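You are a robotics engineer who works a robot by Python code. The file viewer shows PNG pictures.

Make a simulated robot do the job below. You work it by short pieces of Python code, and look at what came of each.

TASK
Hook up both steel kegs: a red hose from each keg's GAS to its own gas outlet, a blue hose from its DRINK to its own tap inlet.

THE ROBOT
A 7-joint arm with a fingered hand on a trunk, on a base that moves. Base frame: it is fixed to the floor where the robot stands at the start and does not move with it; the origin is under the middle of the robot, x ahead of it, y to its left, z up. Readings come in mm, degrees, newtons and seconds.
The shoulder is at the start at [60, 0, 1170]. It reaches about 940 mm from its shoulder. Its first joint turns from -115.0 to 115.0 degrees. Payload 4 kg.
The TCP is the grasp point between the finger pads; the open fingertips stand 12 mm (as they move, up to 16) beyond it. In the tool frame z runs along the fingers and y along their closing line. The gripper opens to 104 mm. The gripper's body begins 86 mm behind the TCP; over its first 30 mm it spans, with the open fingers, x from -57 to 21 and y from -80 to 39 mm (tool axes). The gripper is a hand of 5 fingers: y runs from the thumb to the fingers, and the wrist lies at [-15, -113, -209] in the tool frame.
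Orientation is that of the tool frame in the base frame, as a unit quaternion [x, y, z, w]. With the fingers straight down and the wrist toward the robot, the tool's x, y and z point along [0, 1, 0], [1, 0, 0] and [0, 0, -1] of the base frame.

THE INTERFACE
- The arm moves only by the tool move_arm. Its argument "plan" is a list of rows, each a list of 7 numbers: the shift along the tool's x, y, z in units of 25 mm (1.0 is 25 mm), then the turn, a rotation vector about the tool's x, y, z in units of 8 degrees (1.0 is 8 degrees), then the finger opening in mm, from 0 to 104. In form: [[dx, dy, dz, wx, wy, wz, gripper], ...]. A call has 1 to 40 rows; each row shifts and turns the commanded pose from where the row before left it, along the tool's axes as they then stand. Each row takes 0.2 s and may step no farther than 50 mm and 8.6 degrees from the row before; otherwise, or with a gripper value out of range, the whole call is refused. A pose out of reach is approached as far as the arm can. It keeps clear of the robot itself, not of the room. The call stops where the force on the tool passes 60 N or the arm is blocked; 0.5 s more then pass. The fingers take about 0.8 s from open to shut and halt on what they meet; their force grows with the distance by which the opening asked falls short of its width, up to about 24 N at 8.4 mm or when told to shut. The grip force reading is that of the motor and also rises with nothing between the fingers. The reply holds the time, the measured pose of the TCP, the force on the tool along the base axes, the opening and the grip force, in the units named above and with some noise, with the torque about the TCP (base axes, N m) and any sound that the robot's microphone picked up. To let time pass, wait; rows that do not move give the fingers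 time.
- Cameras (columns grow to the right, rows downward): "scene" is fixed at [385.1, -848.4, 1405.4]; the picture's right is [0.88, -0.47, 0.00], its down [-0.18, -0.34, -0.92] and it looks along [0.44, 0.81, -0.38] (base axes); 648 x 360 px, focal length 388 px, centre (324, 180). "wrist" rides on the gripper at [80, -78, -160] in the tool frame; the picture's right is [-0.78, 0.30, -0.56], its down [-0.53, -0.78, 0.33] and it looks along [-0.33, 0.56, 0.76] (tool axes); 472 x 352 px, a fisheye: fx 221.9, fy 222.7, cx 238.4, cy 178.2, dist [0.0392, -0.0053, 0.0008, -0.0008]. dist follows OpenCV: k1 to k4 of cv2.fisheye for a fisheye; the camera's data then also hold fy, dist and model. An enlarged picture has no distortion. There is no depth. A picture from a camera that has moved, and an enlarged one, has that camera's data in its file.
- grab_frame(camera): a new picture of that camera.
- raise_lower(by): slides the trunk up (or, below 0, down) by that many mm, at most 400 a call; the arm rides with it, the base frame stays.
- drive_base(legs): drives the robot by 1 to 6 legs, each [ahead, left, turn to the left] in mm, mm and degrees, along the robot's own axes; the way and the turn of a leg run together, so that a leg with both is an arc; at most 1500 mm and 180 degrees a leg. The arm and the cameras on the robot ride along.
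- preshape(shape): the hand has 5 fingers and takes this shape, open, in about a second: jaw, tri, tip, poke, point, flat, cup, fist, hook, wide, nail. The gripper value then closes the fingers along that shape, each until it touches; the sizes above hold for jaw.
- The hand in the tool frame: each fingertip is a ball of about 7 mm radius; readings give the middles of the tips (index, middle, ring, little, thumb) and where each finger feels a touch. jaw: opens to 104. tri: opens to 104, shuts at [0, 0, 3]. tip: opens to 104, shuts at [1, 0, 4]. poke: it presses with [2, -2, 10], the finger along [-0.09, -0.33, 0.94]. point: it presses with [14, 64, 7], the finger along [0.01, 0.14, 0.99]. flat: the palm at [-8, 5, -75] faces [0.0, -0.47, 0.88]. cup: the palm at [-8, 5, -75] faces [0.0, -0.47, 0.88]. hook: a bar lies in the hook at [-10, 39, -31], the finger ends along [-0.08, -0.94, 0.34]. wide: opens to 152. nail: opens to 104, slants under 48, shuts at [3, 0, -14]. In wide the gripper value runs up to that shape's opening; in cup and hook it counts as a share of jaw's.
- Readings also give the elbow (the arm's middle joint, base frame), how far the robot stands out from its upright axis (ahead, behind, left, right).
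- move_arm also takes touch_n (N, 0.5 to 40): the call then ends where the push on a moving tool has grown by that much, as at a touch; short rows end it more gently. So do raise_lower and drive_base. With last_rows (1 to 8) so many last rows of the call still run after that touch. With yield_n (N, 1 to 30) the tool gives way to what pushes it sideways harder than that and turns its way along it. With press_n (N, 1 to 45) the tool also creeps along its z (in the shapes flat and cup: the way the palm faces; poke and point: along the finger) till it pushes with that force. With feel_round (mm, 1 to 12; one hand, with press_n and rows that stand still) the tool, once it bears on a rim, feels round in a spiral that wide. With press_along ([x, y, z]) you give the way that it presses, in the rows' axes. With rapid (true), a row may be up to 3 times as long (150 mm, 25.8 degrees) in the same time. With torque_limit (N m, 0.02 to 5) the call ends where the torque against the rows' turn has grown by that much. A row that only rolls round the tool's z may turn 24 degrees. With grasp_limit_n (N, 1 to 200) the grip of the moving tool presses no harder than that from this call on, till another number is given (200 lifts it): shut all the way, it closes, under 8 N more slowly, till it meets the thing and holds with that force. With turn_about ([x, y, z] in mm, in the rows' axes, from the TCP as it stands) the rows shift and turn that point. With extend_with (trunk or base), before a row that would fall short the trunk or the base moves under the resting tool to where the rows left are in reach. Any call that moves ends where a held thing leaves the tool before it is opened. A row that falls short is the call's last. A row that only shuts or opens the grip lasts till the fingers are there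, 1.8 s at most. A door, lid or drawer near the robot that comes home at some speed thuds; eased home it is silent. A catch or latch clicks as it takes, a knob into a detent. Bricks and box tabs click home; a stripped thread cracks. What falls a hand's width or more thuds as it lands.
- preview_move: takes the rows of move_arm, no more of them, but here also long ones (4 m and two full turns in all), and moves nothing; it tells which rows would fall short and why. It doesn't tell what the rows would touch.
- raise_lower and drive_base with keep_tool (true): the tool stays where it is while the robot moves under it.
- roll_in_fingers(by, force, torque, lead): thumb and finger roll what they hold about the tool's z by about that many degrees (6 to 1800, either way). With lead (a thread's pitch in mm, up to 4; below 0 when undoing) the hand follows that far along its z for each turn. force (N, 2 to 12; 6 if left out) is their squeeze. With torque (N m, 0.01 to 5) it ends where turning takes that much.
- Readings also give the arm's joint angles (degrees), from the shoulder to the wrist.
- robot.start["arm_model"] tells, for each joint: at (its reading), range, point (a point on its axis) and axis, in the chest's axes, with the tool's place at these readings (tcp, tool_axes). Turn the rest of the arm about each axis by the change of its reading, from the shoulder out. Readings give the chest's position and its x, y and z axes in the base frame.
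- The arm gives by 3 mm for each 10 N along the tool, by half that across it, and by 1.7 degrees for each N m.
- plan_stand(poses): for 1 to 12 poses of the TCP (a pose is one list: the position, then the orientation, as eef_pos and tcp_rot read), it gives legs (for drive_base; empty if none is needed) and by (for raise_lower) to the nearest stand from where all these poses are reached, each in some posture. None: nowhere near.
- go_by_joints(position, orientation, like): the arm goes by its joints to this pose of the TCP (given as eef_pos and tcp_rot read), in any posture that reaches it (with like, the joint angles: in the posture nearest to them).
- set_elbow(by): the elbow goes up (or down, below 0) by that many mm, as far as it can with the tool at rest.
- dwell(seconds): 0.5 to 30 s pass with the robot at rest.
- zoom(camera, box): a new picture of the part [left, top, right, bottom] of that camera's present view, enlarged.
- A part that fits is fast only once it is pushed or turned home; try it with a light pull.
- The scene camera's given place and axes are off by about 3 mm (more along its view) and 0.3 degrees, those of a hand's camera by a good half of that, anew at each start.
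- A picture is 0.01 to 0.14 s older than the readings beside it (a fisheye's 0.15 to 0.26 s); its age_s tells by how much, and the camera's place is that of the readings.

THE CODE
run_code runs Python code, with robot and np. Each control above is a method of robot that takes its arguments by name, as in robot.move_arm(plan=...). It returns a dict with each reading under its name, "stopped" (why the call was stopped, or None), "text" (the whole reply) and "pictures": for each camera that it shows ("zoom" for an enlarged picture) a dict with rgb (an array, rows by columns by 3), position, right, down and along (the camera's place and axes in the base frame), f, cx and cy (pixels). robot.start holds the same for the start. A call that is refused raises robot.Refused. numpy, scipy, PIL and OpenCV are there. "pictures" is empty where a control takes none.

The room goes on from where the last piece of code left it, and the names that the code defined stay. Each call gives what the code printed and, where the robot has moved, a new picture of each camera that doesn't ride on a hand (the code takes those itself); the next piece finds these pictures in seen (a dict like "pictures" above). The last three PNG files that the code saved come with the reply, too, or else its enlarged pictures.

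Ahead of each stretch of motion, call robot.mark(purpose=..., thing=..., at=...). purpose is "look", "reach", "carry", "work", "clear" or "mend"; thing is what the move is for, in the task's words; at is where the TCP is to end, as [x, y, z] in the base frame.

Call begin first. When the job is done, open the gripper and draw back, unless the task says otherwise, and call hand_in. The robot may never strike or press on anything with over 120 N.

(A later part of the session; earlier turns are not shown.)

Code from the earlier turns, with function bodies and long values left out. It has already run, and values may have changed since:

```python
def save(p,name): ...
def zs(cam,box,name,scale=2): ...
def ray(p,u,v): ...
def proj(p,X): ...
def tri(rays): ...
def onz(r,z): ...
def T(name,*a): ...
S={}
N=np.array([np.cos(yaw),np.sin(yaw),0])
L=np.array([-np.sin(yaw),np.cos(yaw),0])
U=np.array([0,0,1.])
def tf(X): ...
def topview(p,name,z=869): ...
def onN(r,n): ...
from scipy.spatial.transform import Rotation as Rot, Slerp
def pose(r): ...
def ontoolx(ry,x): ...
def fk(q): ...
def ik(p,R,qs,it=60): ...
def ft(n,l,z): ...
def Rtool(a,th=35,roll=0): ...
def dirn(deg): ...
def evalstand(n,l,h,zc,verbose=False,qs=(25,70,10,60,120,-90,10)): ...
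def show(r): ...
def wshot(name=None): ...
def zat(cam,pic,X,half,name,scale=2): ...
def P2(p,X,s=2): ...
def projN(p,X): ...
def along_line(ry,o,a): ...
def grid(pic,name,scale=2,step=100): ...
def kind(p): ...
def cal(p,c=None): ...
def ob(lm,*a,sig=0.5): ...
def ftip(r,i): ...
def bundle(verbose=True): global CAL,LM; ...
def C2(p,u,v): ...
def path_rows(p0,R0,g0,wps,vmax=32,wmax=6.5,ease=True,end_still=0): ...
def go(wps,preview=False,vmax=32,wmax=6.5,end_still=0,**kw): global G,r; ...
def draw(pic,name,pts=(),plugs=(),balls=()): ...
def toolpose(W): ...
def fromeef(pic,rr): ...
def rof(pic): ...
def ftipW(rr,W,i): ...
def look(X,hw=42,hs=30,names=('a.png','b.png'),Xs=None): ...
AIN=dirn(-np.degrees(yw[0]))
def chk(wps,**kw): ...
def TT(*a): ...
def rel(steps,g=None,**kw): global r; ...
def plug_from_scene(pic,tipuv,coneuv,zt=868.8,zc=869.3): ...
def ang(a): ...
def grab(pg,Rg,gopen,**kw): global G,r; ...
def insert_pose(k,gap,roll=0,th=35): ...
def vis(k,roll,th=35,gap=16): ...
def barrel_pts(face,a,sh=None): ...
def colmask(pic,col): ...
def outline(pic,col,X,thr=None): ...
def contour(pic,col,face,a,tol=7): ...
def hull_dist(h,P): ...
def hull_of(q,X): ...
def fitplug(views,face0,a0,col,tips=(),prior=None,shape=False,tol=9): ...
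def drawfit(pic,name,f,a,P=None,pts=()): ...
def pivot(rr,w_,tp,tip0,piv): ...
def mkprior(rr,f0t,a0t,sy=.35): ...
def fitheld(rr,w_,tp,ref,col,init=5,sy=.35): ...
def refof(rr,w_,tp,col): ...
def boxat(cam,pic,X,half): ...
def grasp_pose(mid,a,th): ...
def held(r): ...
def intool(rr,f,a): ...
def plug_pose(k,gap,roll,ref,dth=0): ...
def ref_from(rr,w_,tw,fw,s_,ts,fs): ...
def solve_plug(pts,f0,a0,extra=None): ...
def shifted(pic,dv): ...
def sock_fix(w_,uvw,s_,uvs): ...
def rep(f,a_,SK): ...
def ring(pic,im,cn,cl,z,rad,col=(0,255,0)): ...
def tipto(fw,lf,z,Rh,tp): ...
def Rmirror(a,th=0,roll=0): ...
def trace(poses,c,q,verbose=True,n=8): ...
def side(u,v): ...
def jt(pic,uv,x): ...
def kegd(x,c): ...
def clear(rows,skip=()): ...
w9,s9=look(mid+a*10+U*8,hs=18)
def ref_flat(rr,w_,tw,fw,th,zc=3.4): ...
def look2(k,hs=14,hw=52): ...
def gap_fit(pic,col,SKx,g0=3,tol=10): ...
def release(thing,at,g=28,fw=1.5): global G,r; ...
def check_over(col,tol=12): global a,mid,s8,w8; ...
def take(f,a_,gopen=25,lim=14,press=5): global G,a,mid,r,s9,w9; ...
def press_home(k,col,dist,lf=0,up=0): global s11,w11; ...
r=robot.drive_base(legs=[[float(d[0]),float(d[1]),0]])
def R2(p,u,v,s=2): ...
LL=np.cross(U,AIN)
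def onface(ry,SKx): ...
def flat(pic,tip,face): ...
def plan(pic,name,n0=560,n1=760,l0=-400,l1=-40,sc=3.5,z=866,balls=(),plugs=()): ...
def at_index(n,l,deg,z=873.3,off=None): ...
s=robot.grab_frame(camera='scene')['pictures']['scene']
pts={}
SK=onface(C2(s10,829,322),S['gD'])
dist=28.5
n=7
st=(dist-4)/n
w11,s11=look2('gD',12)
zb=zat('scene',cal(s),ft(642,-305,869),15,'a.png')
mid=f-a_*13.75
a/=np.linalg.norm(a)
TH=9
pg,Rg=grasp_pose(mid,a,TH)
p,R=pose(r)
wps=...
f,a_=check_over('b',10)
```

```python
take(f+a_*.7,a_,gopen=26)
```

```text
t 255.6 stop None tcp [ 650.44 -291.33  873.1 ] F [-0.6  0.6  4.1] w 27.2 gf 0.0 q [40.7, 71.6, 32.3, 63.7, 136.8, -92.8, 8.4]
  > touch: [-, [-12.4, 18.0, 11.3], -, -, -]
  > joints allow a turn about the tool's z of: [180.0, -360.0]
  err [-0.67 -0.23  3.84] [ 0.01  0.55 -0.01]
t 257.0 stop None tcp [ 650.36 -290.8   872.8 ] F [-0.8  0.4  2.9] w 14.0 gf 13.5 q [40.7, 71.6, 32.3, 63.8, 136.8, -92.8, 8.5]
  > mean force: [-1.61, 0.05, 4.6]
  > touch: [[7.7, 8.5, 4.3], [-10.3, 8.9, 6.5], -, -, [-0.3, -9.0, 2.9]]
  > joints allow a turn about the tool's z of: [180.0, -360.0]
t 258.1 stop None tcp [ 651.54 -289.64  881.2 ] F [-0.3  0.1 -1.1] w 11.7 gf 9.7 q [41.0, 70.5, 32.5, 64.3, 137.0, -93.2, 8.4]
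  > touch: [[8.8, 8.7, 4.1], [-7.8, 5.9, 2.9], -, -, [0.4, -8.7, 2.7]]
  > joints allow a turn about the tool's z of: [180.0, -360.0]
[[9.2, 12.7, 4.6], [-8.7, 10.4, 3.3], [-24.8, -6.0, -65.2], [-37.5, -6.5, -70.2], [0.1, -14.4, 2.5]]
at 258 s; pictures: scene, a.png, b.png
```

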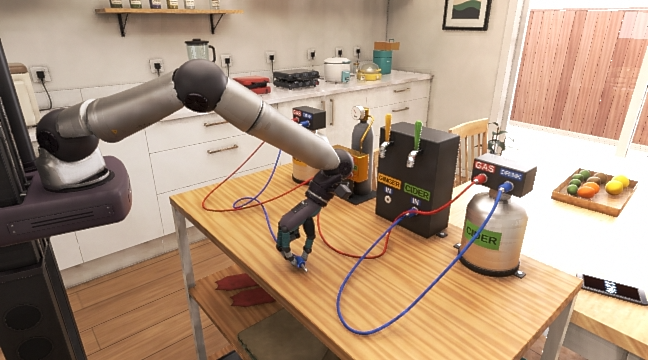

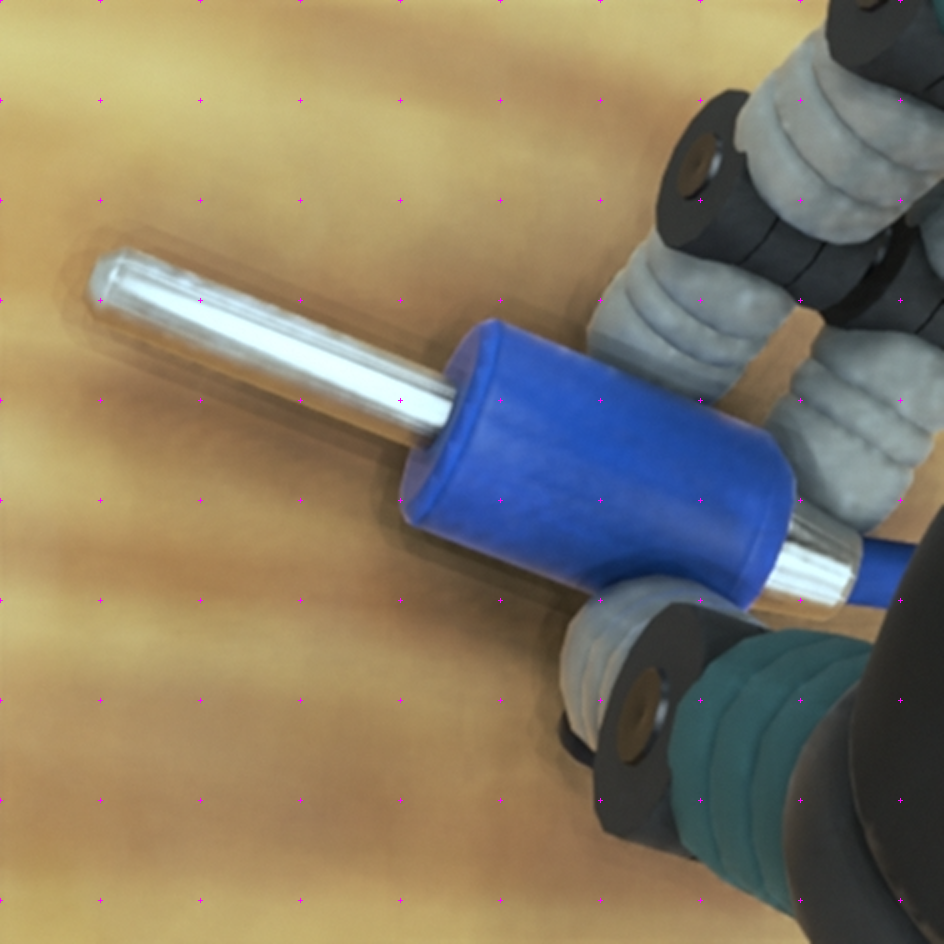

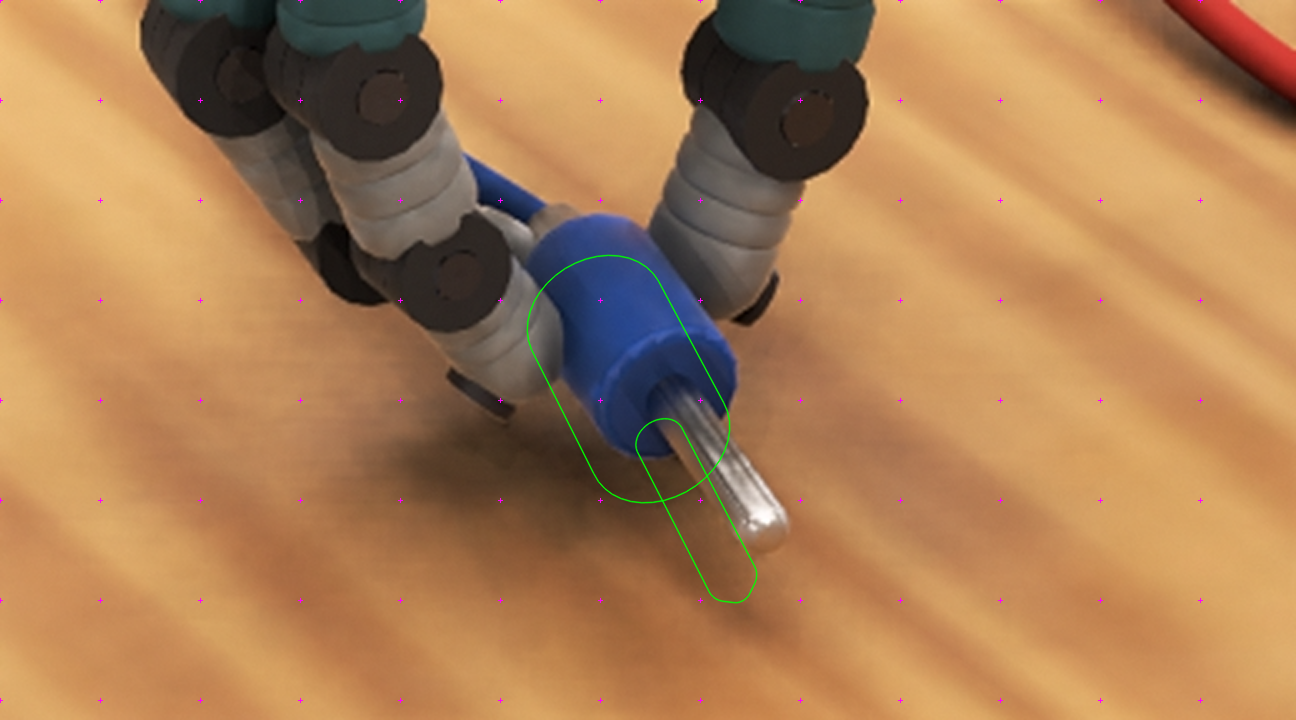

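```python
p,R=pose(r)
ref=ref_flat(r,w9,(124,285),(440,415),TH)
f,a_=solve_plug([(w9,124,285,26.5,2),(w9,440,415,0,3),(s9,760,521,26.5,6),(s9,669,393,0,6)],p+R@ref[0],R@ref[1]);print(R.T@(f-p),R.T@a_)
def spout_gap(P_,R_):
    t=np.linspace(0,2*np.pi,24)[:,None];Q=pts['spout']+8.5*(np.cos(t)*N+np.sin(t)*L);Q=(Q-P_)@R_
    return ((Q-[0,8,-117])@np.array([0,.527,-.85])).min()
def front_gap(P_,R_):
    Q=np.array([[24,-42,-70],[21,-30,-86],[21,-30,-116],[21,20,-86],[17,20,-5],[17,36,-33]])@R_.T+P_
    return (S['tG']-Q)@AIN
for az in (.15,.10,.05):
    ref=(np.array([23.,-2.,3.+23*az]),np.array([1,-.14,az])/np.linalg.norm([1,-.14,az]))
    for roll in (-8,):
        pi,Ri=plug_pose('tG',15,roll,ref,0)
        wps=[(ft(668,-286,915),Rtool(dirn(-96),TH),0),(ft(715,-278,935),Rtool(dirn(-58),TH,-2),0),(ft(790,-275,938),Rtool(dirn(-24),TH,-5),0),(ft(860,-278,934),Rtool(dirn(-10),TH-1,roll),0),(pi-AIN*8,Ri,0),(pi,Ri,0)]
        chk(wps+[(pi+AIN*45,Ri,0)]);print(az,roll,'spout',[round(spout_gap(pi+AIN*d_,Ri),1) for d_ in (0,22,45)],'front',front_gap(pi+AIN*44.5,Ri).round(0),'cam',tf(pi+AIN*44.5+Ri@np.array([84,-85,-170])).round(0))
```

```text
tip [49.66 -3.47 11.27] face [23.2  -1.21  7.08] len 26.9
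resid [ 0.2  0.5 -1.4 -0.3 -1.9 -0.8 -0.9 -1.1]
[23.47 -1.22  7.34] [ 0.98 -0.08  0.18]
clearance [(('palm', 'tapG'), 6), (('thumb', 'tapbox'), 11), (('tMid', 'tapbox'), 11), (('tIP', 'tapbox'), 11), (('palm', 'tapbox'), 12), (('cam', 'pipe'), 13), (('iPIP', 'tapbox'), 16)] q [ 17.  78.  38.  42.  91. -71. -66.]
21 every row is in reach
0.15 -8 spout [np.float64(8.9), np.float64(13.2), np.float64(17.7)] front [ 5. 12. 16. 19. 11. 17.] cam [1025. -181. 1100.]
clearance [(('palm', 'tapG'), 5), (('palm', 'tapbox'), 7), (('thumb', 'tapbox'), 7), (('tMid', 'tapbox'), 8), (('tIP', 'tapbox'), 10), (('cam', 'pipe'), 14), (('iPIP', 'tapbox'), 14)] q [ 16.  80.  38.  37.  93. -74. -70.]
21 every row is in reach
0.1 -8 spout [np.float64(10.9), np.float64(14.3), np.float64(17.9)] front [ 1.  7. 10. 14. 10. 15.] cam [1034. -183. 1097.]
clearance [(('palm', 'tapbox'), 2), (('palm', 'tapG'), 3), (('thumb', 'tapbox'), 3), (('tMid', 'tapbox'), 6), (('tIP', 'tapbox'), 9), (('wrist', 'pipe'), 11), (('iPIP', 'tapbox'), 13)] q [ 14.  82.  38.  31.  94. -77. -75.]
21 every row is in reach
0.05 -8 spout [np.float64(12.6), np.float64(15.1), np.float64(17.7)] front [-3.  3.  4.  9.  9. 13.] cam [1043. -185. 1093.]
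at 258 s; pictures: scene
```

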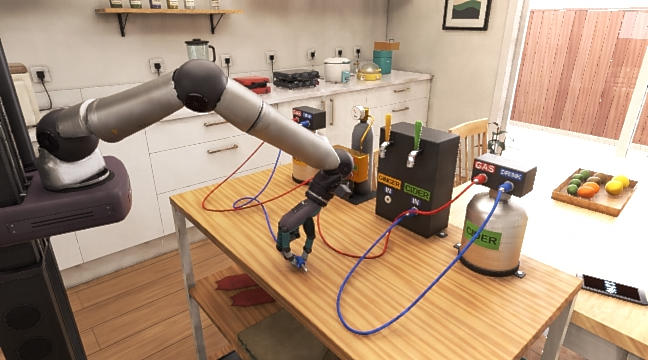

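```python
ref=(np.array([23.3,-1.4,6.7]),np.array([1,-.09,.15])/np.linalg.norm([1,-.09,.15]))
roll=-8
pi,Ri=plug_pose('tG',15,roll,ref,0)
wps=[(ft(668,-286,915),Rtool(dirn(-96),TH),0),(ft(715,-278,935),Rtool(dirn(-58),TH,-2),0),(ft(790,-275,938),Rtool(dirn(-22),TH,-5),0),(ft(860,-278,935),Rtool(dirn(-8),TH,roll),0),(pi-AIN*8,Ri,0),(pi,Ri,0)]
chk(wps)
robot.mark(purpose='carry',thing='blue hose',at=list(pi+AIN*44))
go(wps,vmax=28,wmax=6.5,end_still=2);print(r['fingertips'])
SK=S['tG'];w10,s10=look2('tG',15);draw(w10,'a.png',pts=[SK]);draw(s10,'b.png',pts=[SK])
sp2=zat('scene',cal(s),ft(960,-230,1060),40,'c.png')
```

```text
clearance [(('cam', 'pipe'), 20), (('palm', 'tapG'), 25), (('cam', 'tapbox'), 35), (('tIP', 'table'), 36), (('cam', 'gas'), 38), (('knuck', 'table'), 47), (('iPIP', 'table'), 52)] q [ 24.  70.  37.  60.  89. -67. -59.]
20 every row is in reach
t 263.0 stop None tcp [ 908.32 -281.71  931.5 ] F [0.3 1.  0.2] w 9.2 gf 9.9 q [23.3, 69.3, 34.5, 60.4, 90.8, -66.1, -57.9]
  > mean force: [0.38, 0.12, -0.12]
  > touch: [[8.9, 8.6, 5.2], [-6.9, 5.9, 4.4], -, -, [0.7, -8.6, 3.4]]
  > joints allow a turn about the tool's z of: [50.0, -80.0]
  err [-1.33 -1.02 -0.21] [-0.17 -0.21 -0.17]
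[[9.8, 12.8, 4.7], [-8.9, 11.7, 3.7], [-25.2, -3.7, -64.4], [-37.5, -5.1, -70.4], [0.1, -14.4, 2.5]]
at 263 s; pictures: scene, a.png, b.png, c.png
```

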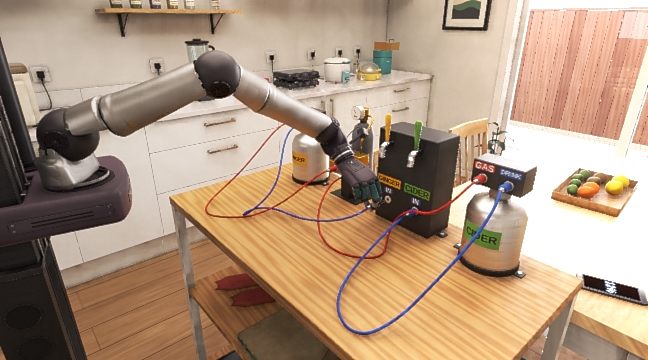

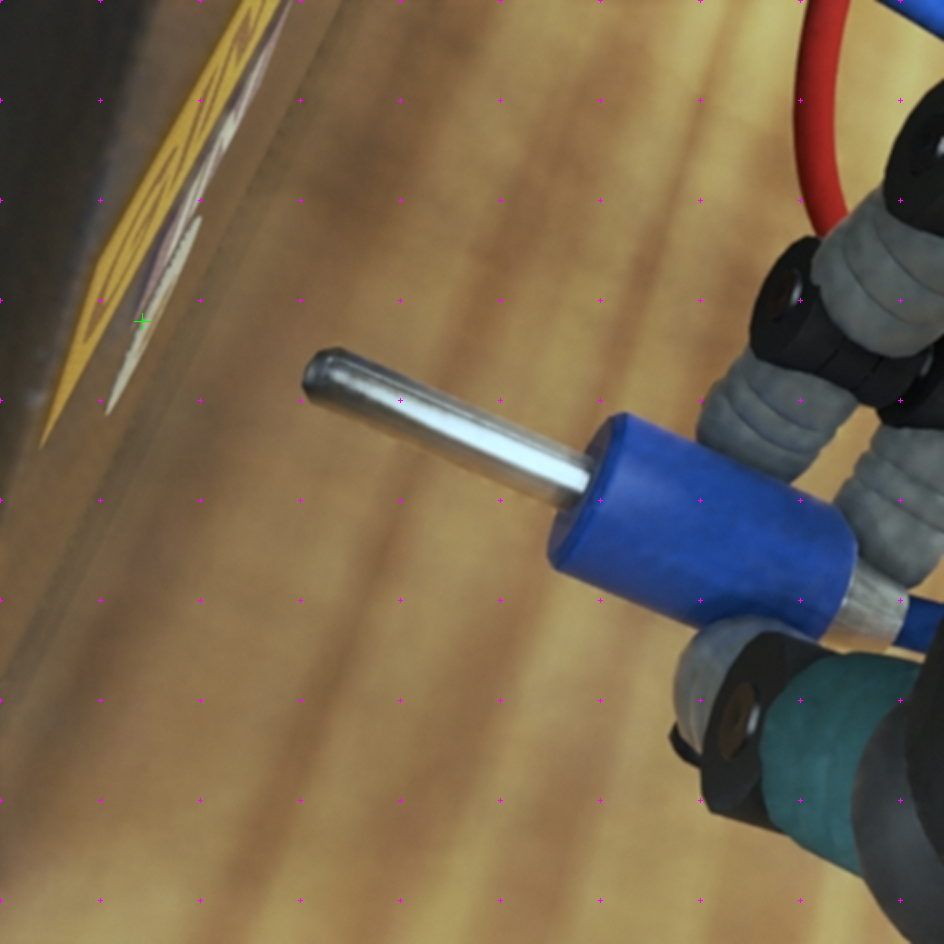

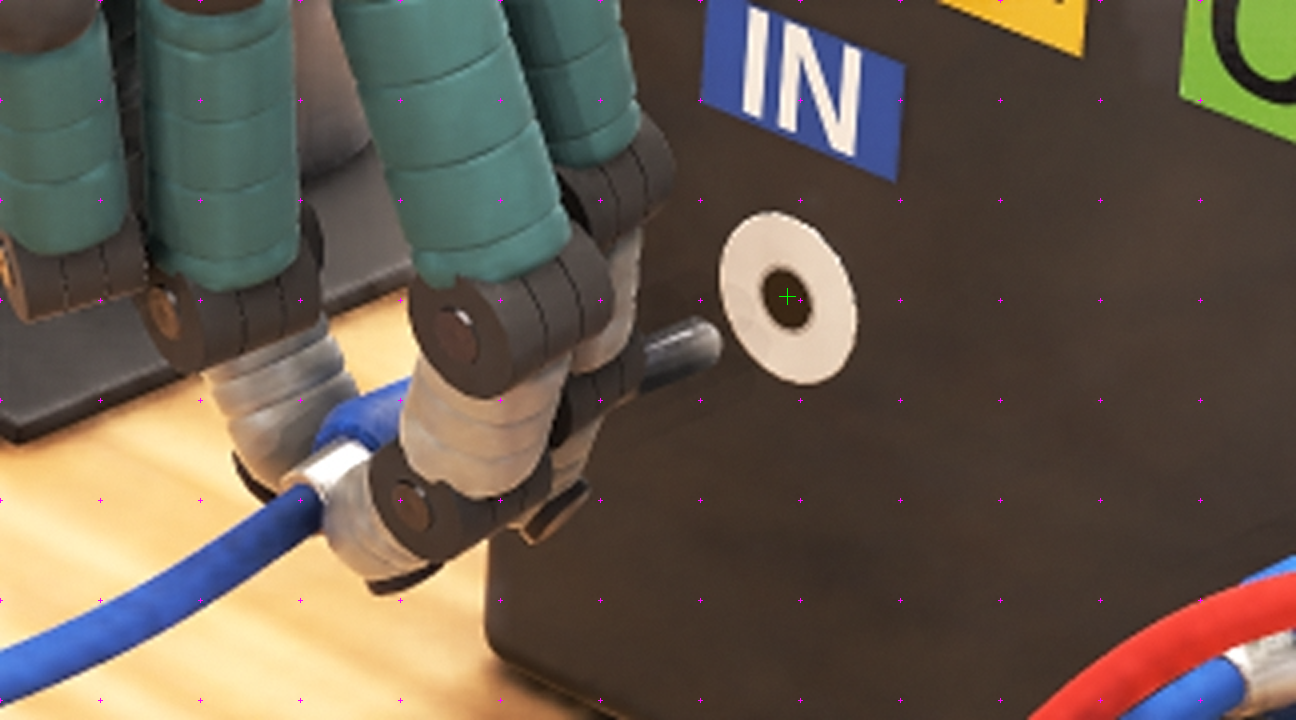

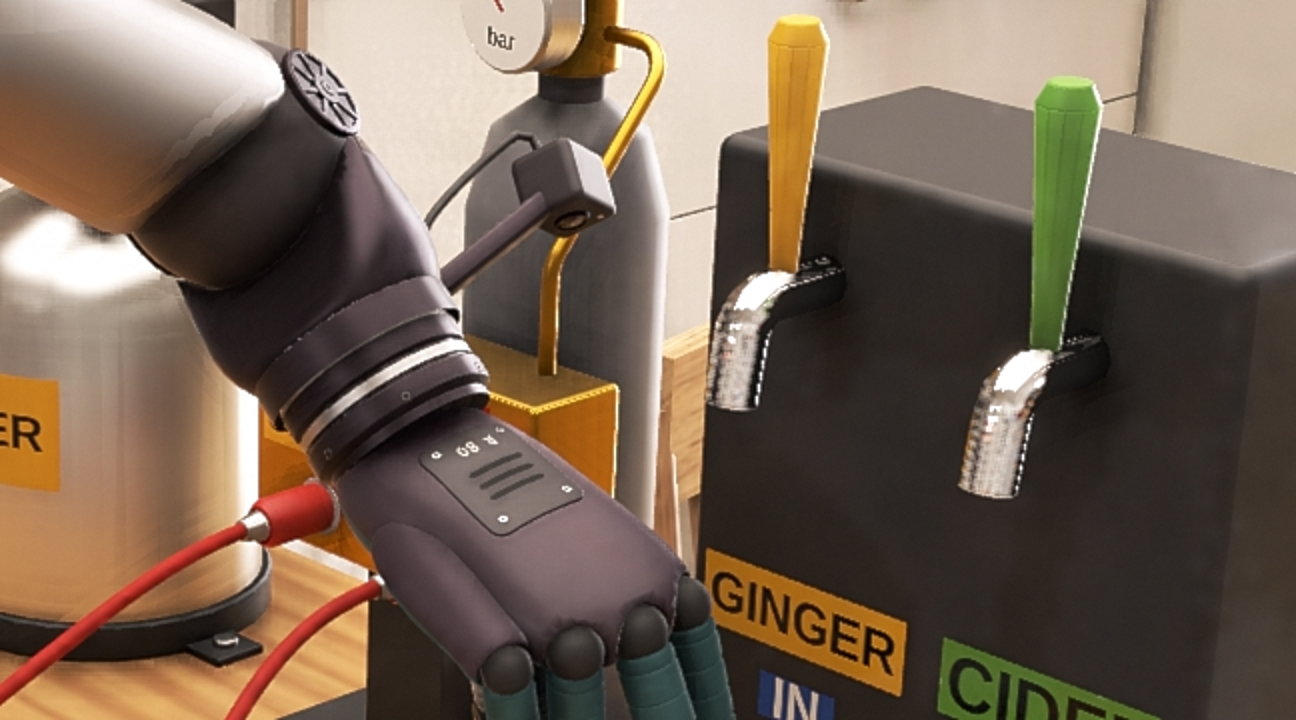

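```python
p,R=pose(r)
w10f,SK,dd=sock_fix(w10,(154,316),s10,(787,299));print(tf(SK),tf(dd))
f,a_=solve_plug([(w10f,332,377,26.5,2),(w10f,578,481,0,3),(s10,696,343,26.5,4),(s10,305,509,-37,5)],p+R@ref[0],R@ref[1]);d0=rep(f,a_,SK)
print('in tool',R.T@(f-p-dd),R.T@a_)
for dn in (1,0,-1):
    X=onface(C2(s10,696,343),SK+AIN*(d0[0]+dn));print(dn,(X-SK)@LL,(X-SK)[2])
drawfit(w10f,'a.png',f,a_,pts=[SK]);drawfit(s10,'b.png',f,a_,pts=[f-a_*37,SK])
```

```text
[ 977.28 -283.47  928.88] [-0.08  0.07 -0.05]
resid [ 0.6 -0.2 -0.7  0.6 -0.3  0.1  1.  -0.4]
ball centre from socket (fwd,left,up) [-17.6   -1.19   0.12] pitch 1.1 yaw -1.1
in tool [24.21 -1.09  6.88] [ 0.99 -0.07  0.13]
1 -0.51201984712362 -0.4032646678600713
0 -1.3452020207318474 0.21715690999769777
-1 -2.17838419434025 0.8375784878556942
at 263 s; pictures: a.png, b.png
```

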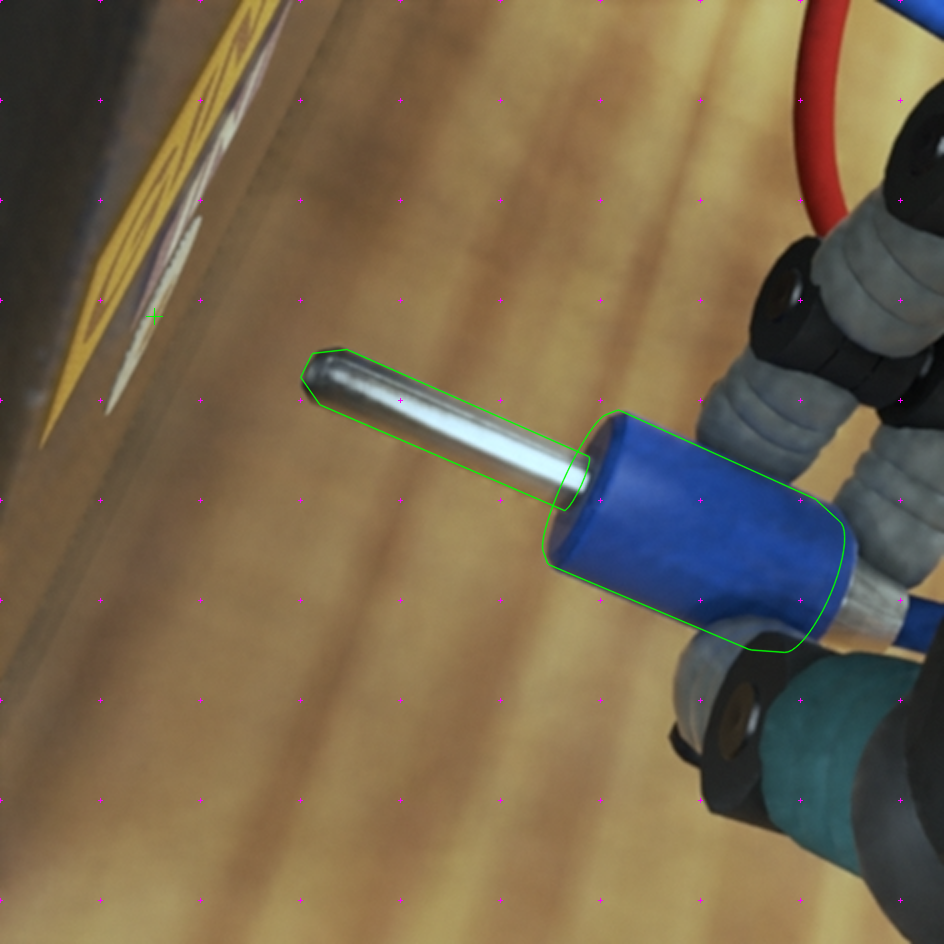

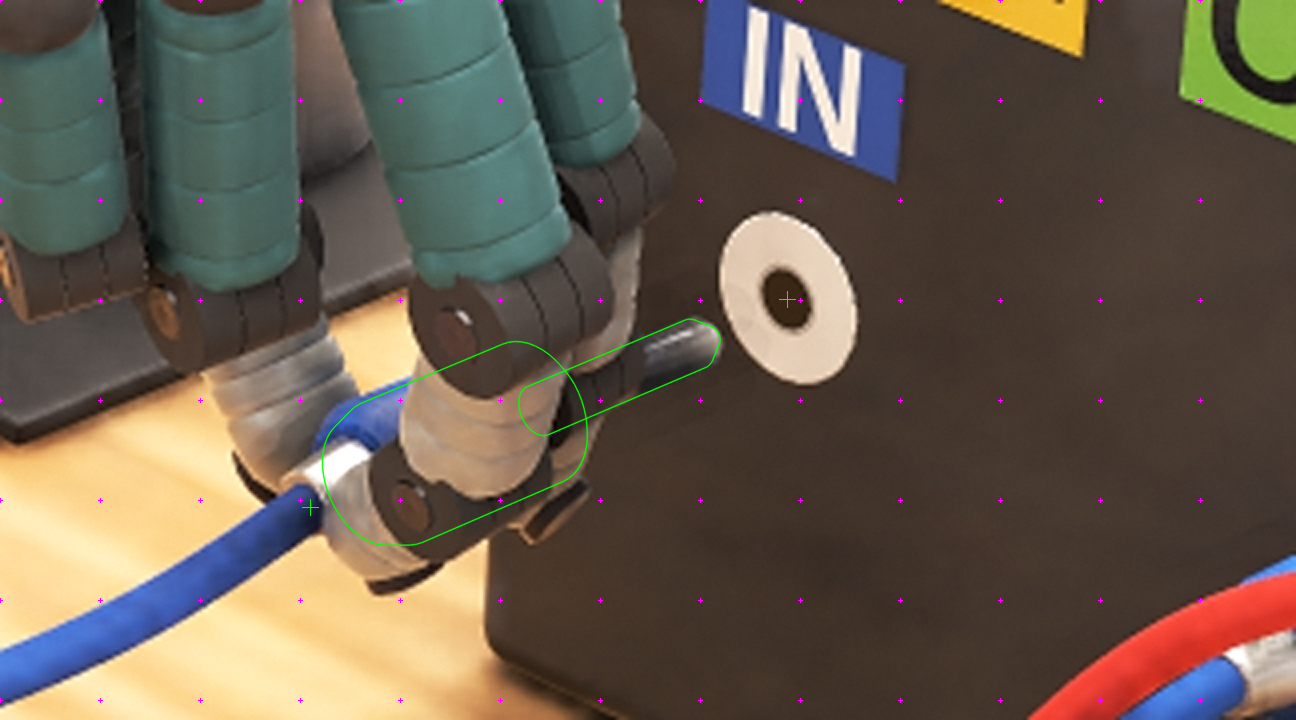

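```python
p,R=pose(r)
robot.mark(purpose='work',thing='blue hose',at=list(p+AIN*44))
rel([(4,.6,0),(4,.6,-.1),(4,0,0),(4,0,0),(4,0,0),(4,-.2,.2),(3,-.2,.2)],touch_n=4);print(r['fingertips'])
w11,s11=look2('tG',15);p,R=pose(r)
draw(w11,'a.png',pts=[SK]);draw(s11,'b.png',pts=[SK-AIN*(37+g) for g in (14,17,20)])
sp2=zat('scene',cal(s),ft(960,-230,1060),40,'c.png')
print([round(spout_gap(p+AIN*d_,R),1) for d_ in (0,10,20)],front_gap(p+AIN*18,R).round(0));chk([(p+AIN*20,R,0)])
```

```text
t 265.1 stop None tcp [ 934.46 -280.86  932.4 ] F [-2.5 -0.3 -1.6] w 9.2 gf 13.7 q [20.4, 73.0, 35.0, 51.7, 91.9, -67.5, -62.3]
  > touch: [[8.6, 9.0, 4.6], [-7.2, 6.0, 5.0], -, -, [0.0, -9.0, 3.3]]
  > joints allow a turn about the tool's z of: [30.0, -70.0]
[[9.8, 12.8, 4.7], [-9.5, 9.0, 4.2], [-25.2, -3.7, -64.4], [-37.5, -5.1, -70.4], [0.1, -14.4, 2.5]]
[np.float64(13.1), np.float64(14.8), np.float64(16.6)] [ 9. 15. 19. 20. 12. 17.]
clearance [(('palm', 'tapG'), 5), (('cam', 'pipe'), 10), (('tIP', 'tapbox'), 13), (('palm', 'tapbox'), 13), (('thumb', 'tapbox'), 13), (('tMid', 'tapbox'), 13), (('iPIP', 'tapbox'), 15)] q [ 18.  77.  36.  43.  93. -69. -67.]
1 every row is in reach
at 265 s; pictures: scene, a.png, b.png, c.png
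```

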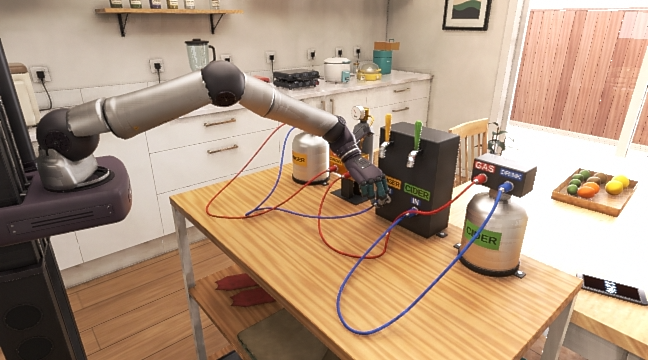

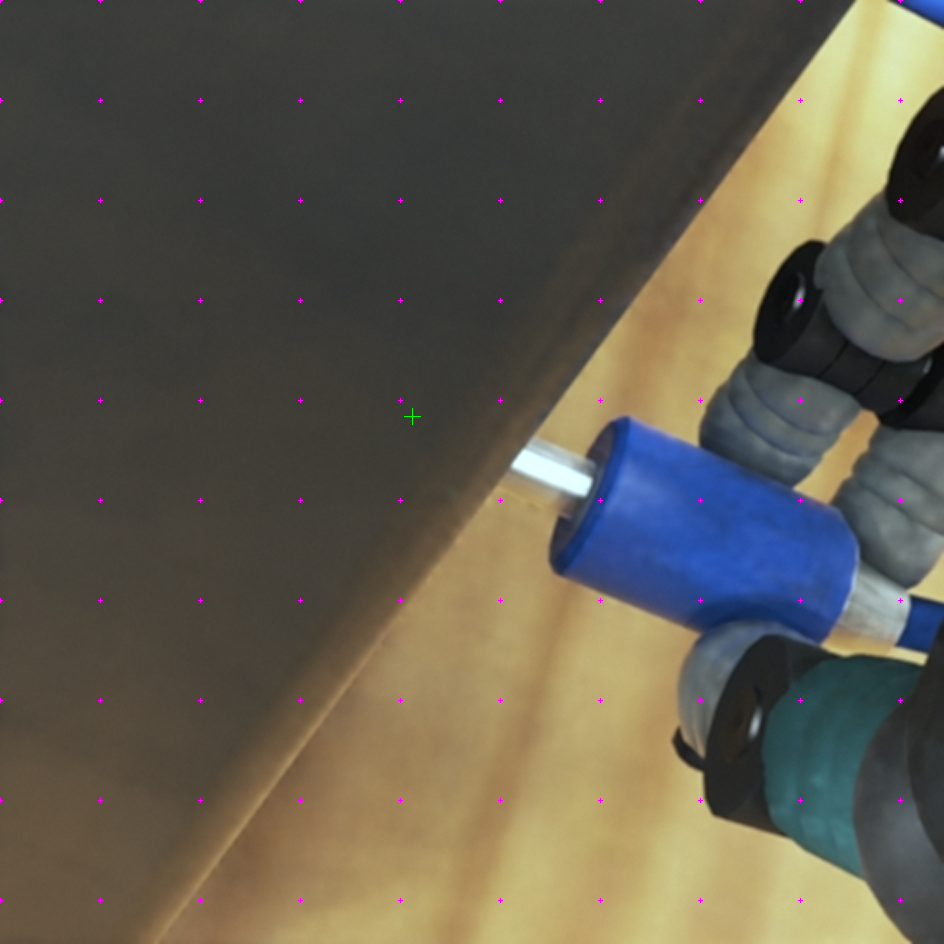

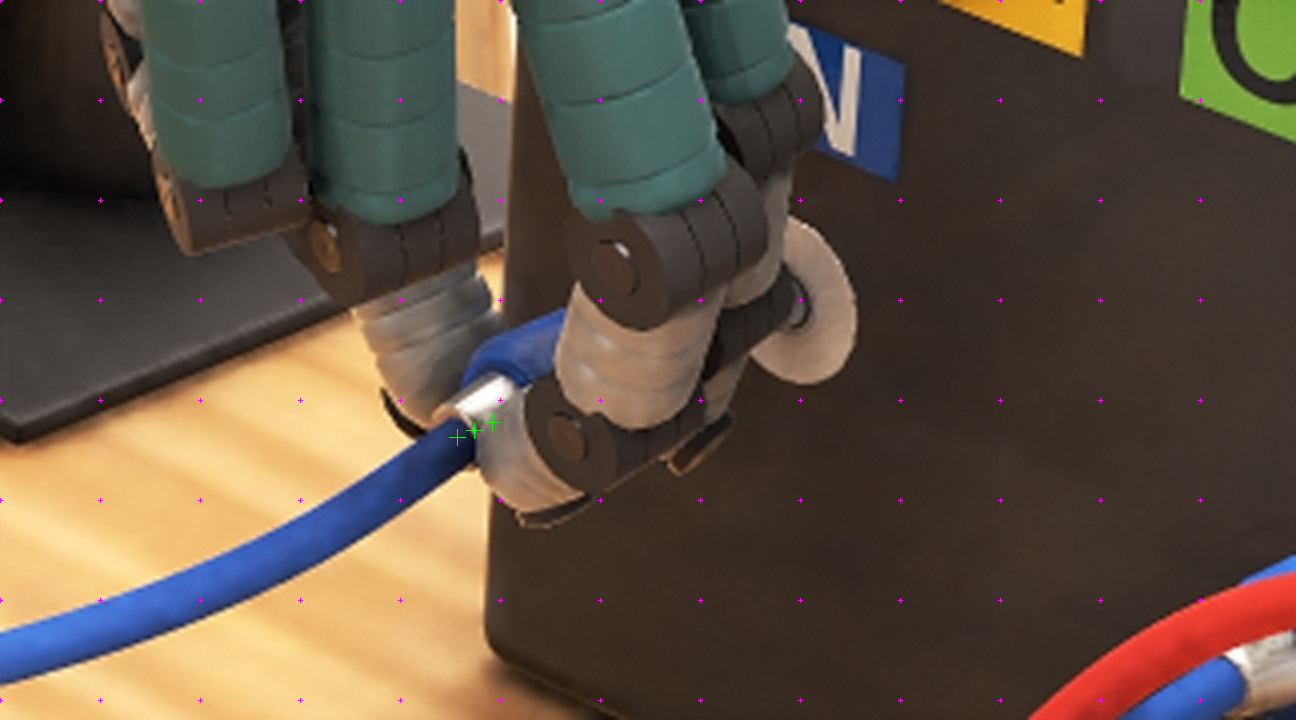

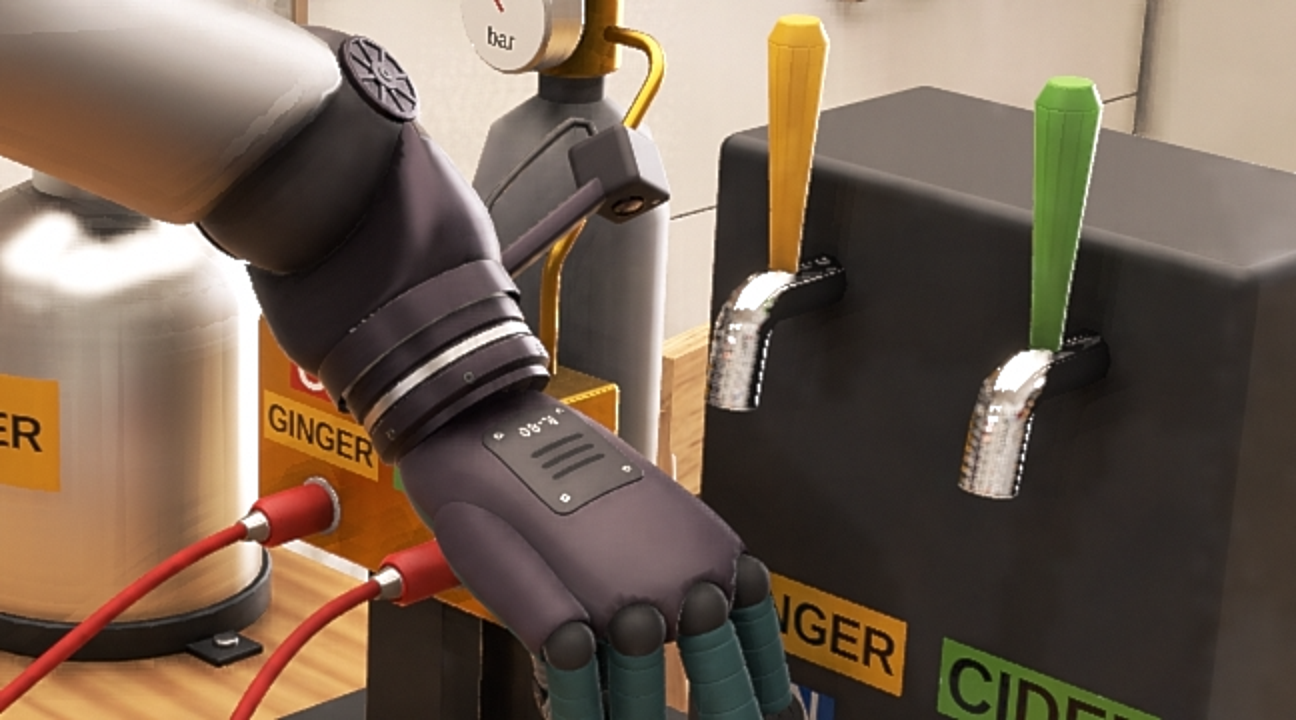

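```python
p,R=pose(r)
robot.mark(purpose='work',thing='blue hose',at=list(p+AIN*20))
dist=28.5;n=7;st=(dist-4)/n
rel([(0,0,0),(2,0,0),(2,0,0)]+[(st,0,0)]*n+[(0,0,0)],touch_n=24,grasp_limit_n=200);print(r['fingertips'])
w11,s11=look2('tG',15);draw(w11,'a.png');drawfit(s11,'b.png',SK,AIN,pts=[SK-AIN*37])
sp2=zat('scene',cal(s),ft(960,-230,1060),40,'c.png')
```

```text
t 267.8 stop None tcp [ 954.38 -281.16  932.7 ] F [-21.4   1.4   2.2] w 7.1 gf 23.6 q [17.1, 77.6, 35.7, 41.1, 93.0, -69.4, -67.9]
  > touch: [[8.8, 7.5, 5.1], [-7.4, 8.9, 3.7], -, -, [-1.5, -7.7, 2.3]]
  > joints allow a turn about the tool's z of: [20.0, -70.0]
  > heard: snap
[[9.1, 11.9, 4.3], [-9.3, 10.8, 3.7], [-25.2, -3.7, -64.4], [-37.5, -5.1, -70.4], [-2.7, -13.2, 3.5]]
at 268 s; pictures: scene, a.png, b.png, c.png
```

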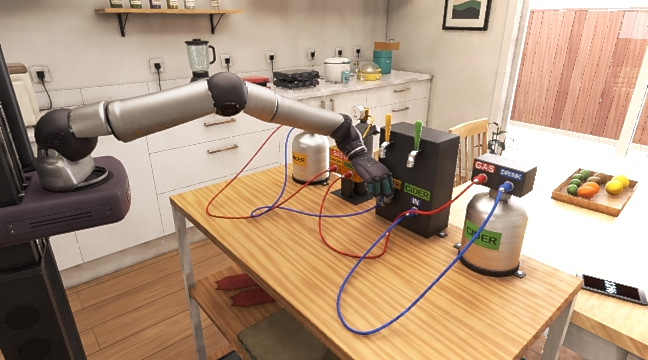

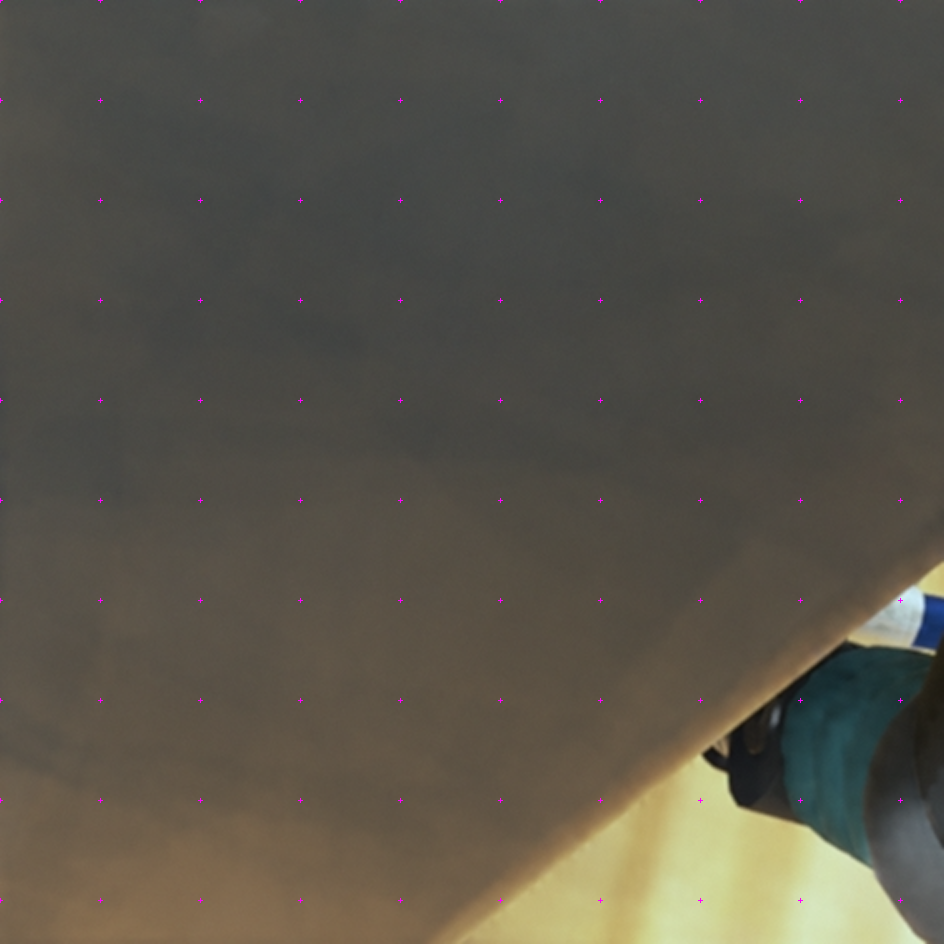

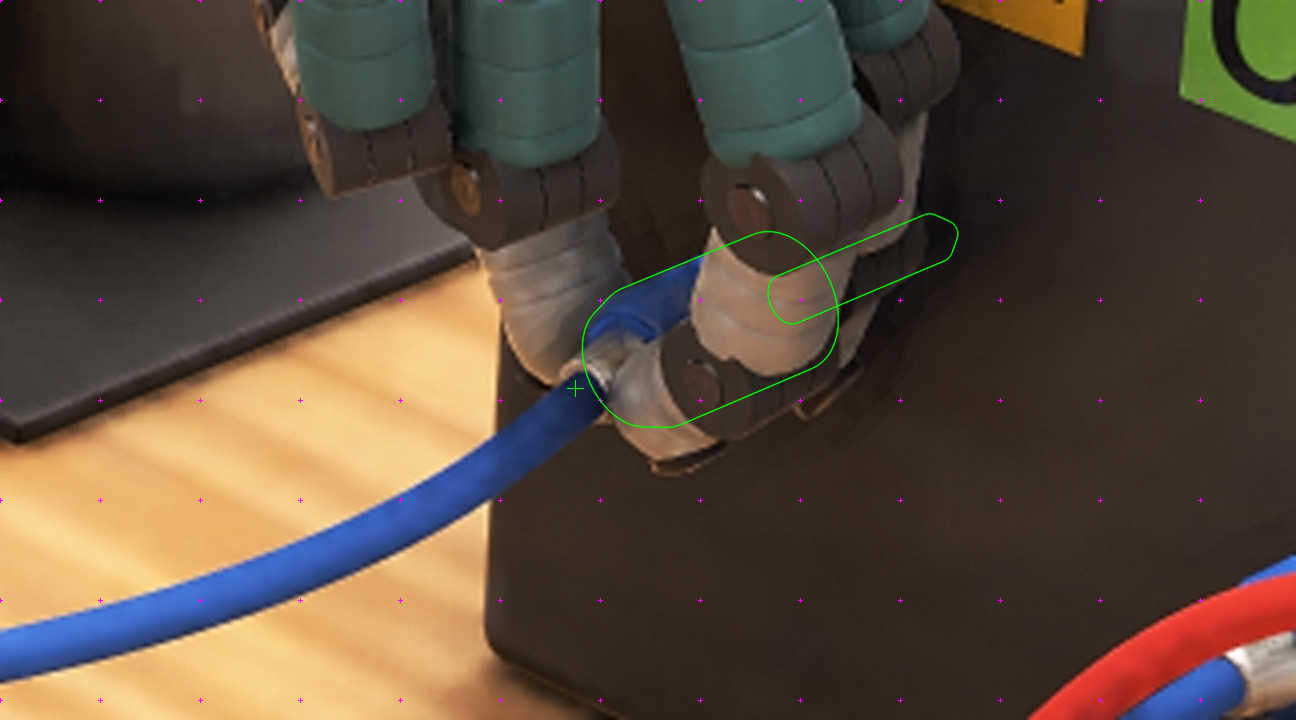

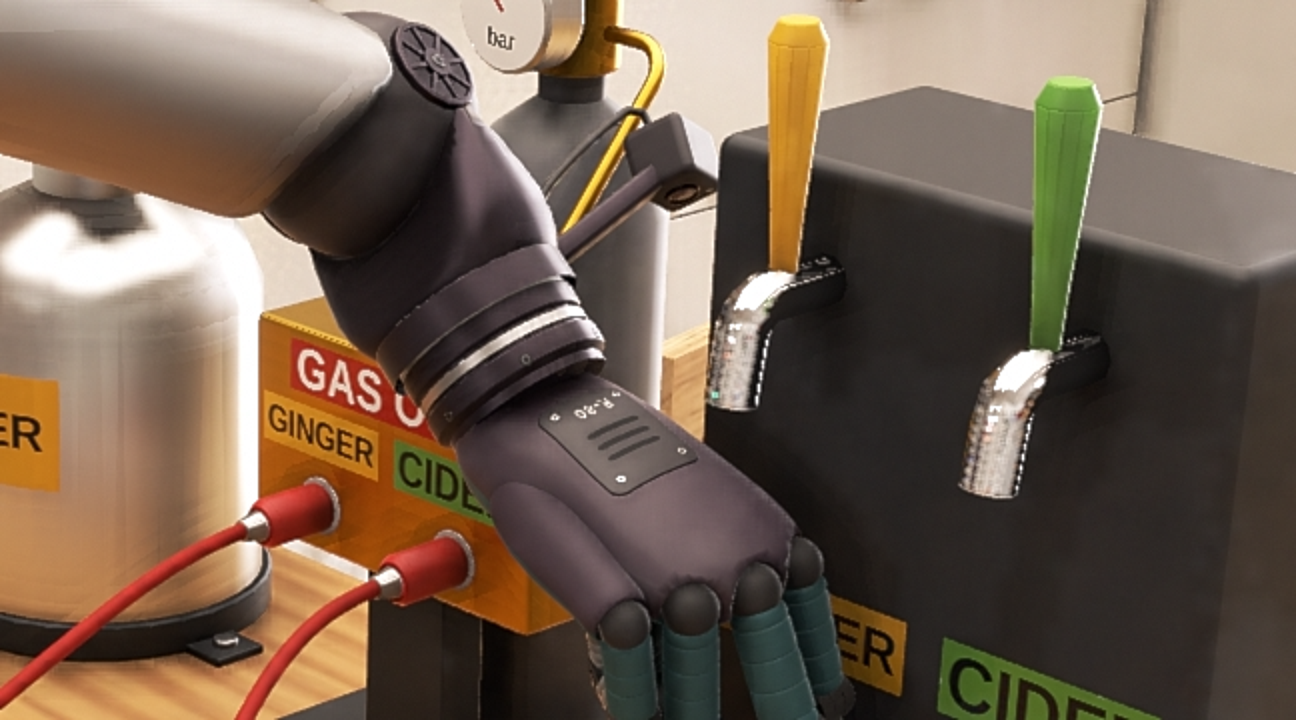

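```python
p,R=pose(r)
robot.mark(purpose='work',thing='blue hose',at=list(p-AIN*14))
rel([(-4.6,0,0),(-4.7,0,0),(-4.7,0,0),(0,0,0),(0,0,0),(0,0,0)])
w11,s11=look2('tG',15);drawfit(s11,'b.png',SK,AIN,pts=[SK-AIN*37])
p,R=pose(r)
def rolled(d): return Rot.from_rotvec(AIN*np.radians(d)).as_matrix()@R
pend=ft(745,-215,1075)
wps=[(p-AIN*16+U*5,rolled(-1.5),32),(p-AIN*48+U*17,rolled(-4),38),(p-AIN*100+U*48+L*10,rolled(-3),55),(pend,Rtool(dirn(8),12,-4),90)]
chk(wps)
pp_,Rp_=p,R
for w_ in wps[:3]:
    for t in (.5,1):
        P_=pp_+(w_[0]-pp_)*t;R_=Slerp([0,1],Rot.from_matrix([Rp_,w_[1]]))(t).as_matrix();print(round(spout_gap(P_,R_),1),((pts['spout']-P_)@R_).round(0))
    pp_,Rp_=w_[0],w_[1]
```

```text
t 269.0 stop None tcp [ 953.05 -279.32  932.4 ] F [ 6.9 -3.3  0. ] w 7.1 gf 23.8 q [18.7, 75.3, 35.5, 46.2, 92.2, -67.9, -65.0]
  > mean force: [4.5, -2.27, -0.34]
  > touch: [[8.5, 9.1, 5.0], [-7.0, 6.6, 4.2], -, -, [0.6, -8.0, 3.0]]
  > joints allow a turn about the tool's z of: [20.0, -70.0]
clearance [(('cam', 'pipe'), 4), (('palm', 'tapG'), 6), (('cam', 'gas'), 16), (('tIP', 'tapbox'), 27), (('palm', 'tapbox'), 27), (('tMid', 'tapbox'), 27), (('thumb', 'tapbox'), 28)] q [ 49.  29.  47. 108.  99. -49. -60.]
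11 every row is in reach
13.9 [  13.   24. -127.]
10.9 [  21.   25. -123.]
3.6 [  36.   25. -115.]
-3.9 [  51.   25. -106.]
-21.6 [ 74.  23. -86.]
-39.1 [ 97.  22. -66.]
at 269 s; pictures: scene, b.png
```

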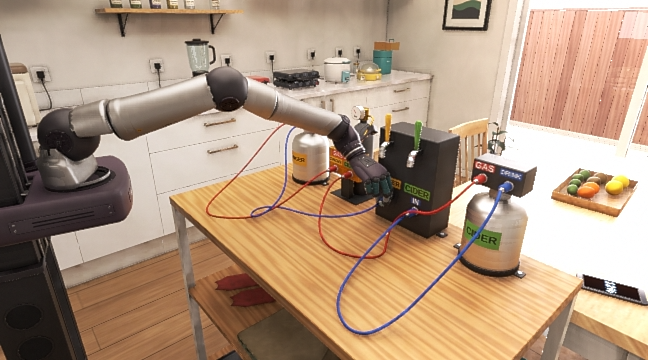

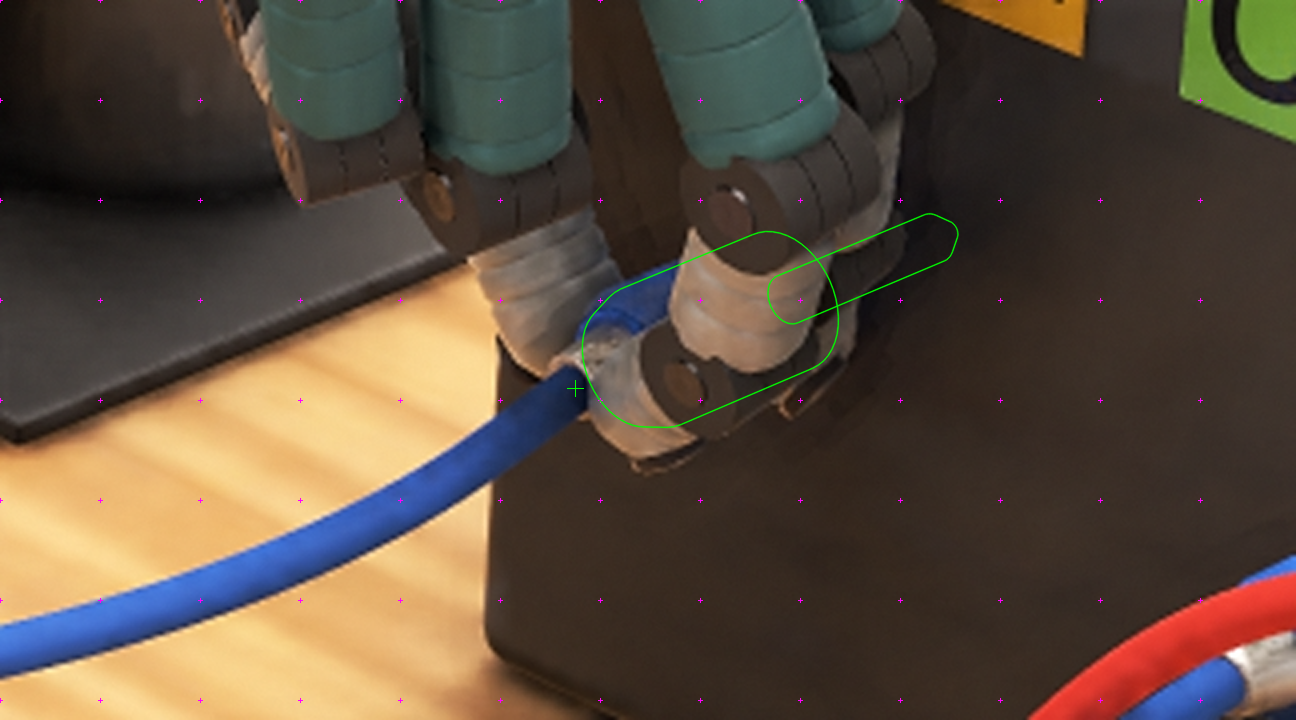

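```python
pend=ft(720,-110,1085)
wps=[(p-AIN*18+U*4,rolled(-.5),32),(p-AIN*52+U*14,rolled(-2),38),(p-AIN*105+U*48+L*14,rolled(-2),55),(pend,Rtool(dirn(25),12,-2),90)]
chk(wps)
release('blue hose',pend,g=28)
go(wps,vmax=34,end_still=2)
W=wshot('a.png')
zs('scene',[270,95,400,195],'b.png');zz=zs('scene',[365,140,545,240],'c.png')
```

```text
clearance [(('cam', 'pipe'), 6), (('palm', 'tapG'), 7), (('cam', 'gas'), 18), (('tIP', 'tapbox'), 28), (('palm', 'tapbox'), 28), (('tMid', 'tapbox'), 28), (('thumb', 'tapbox'), 29)] q [ 54.  17.  57. 122. 104. -37. -67.]
13 every row is in reach
t 270.0 stop None tcp [ 951.73 -279.74  932.4 ] F [-0.3  0.8 -0.4] w 29.3 gf 0.1 q [18.6, 75.4, 35.5, 46.1, 92.3, -68.0, -65.4]
  > joints allow a turn about the tool's z of: [20.0, -70.0]
t 273.7 stop None tcp [ 720.71 -110.38 1086.4 ] F [-0.4  0.5  0. ] w 88.2 gf 0.0 q [53.3, 17.0, 56.3, 120.6, 105.9, -37.8, -67.9]
  > mean force: [0.09, 0.04, 0.02]
  > joints allow a turn about the tool's z of: [300.0, -260.0]
  err [ 0.71 -0.38  1.4 ] [ 0.02  0.32 -0.53]
at 274 s; pictures: scene, a.png, b.png, c.png
```

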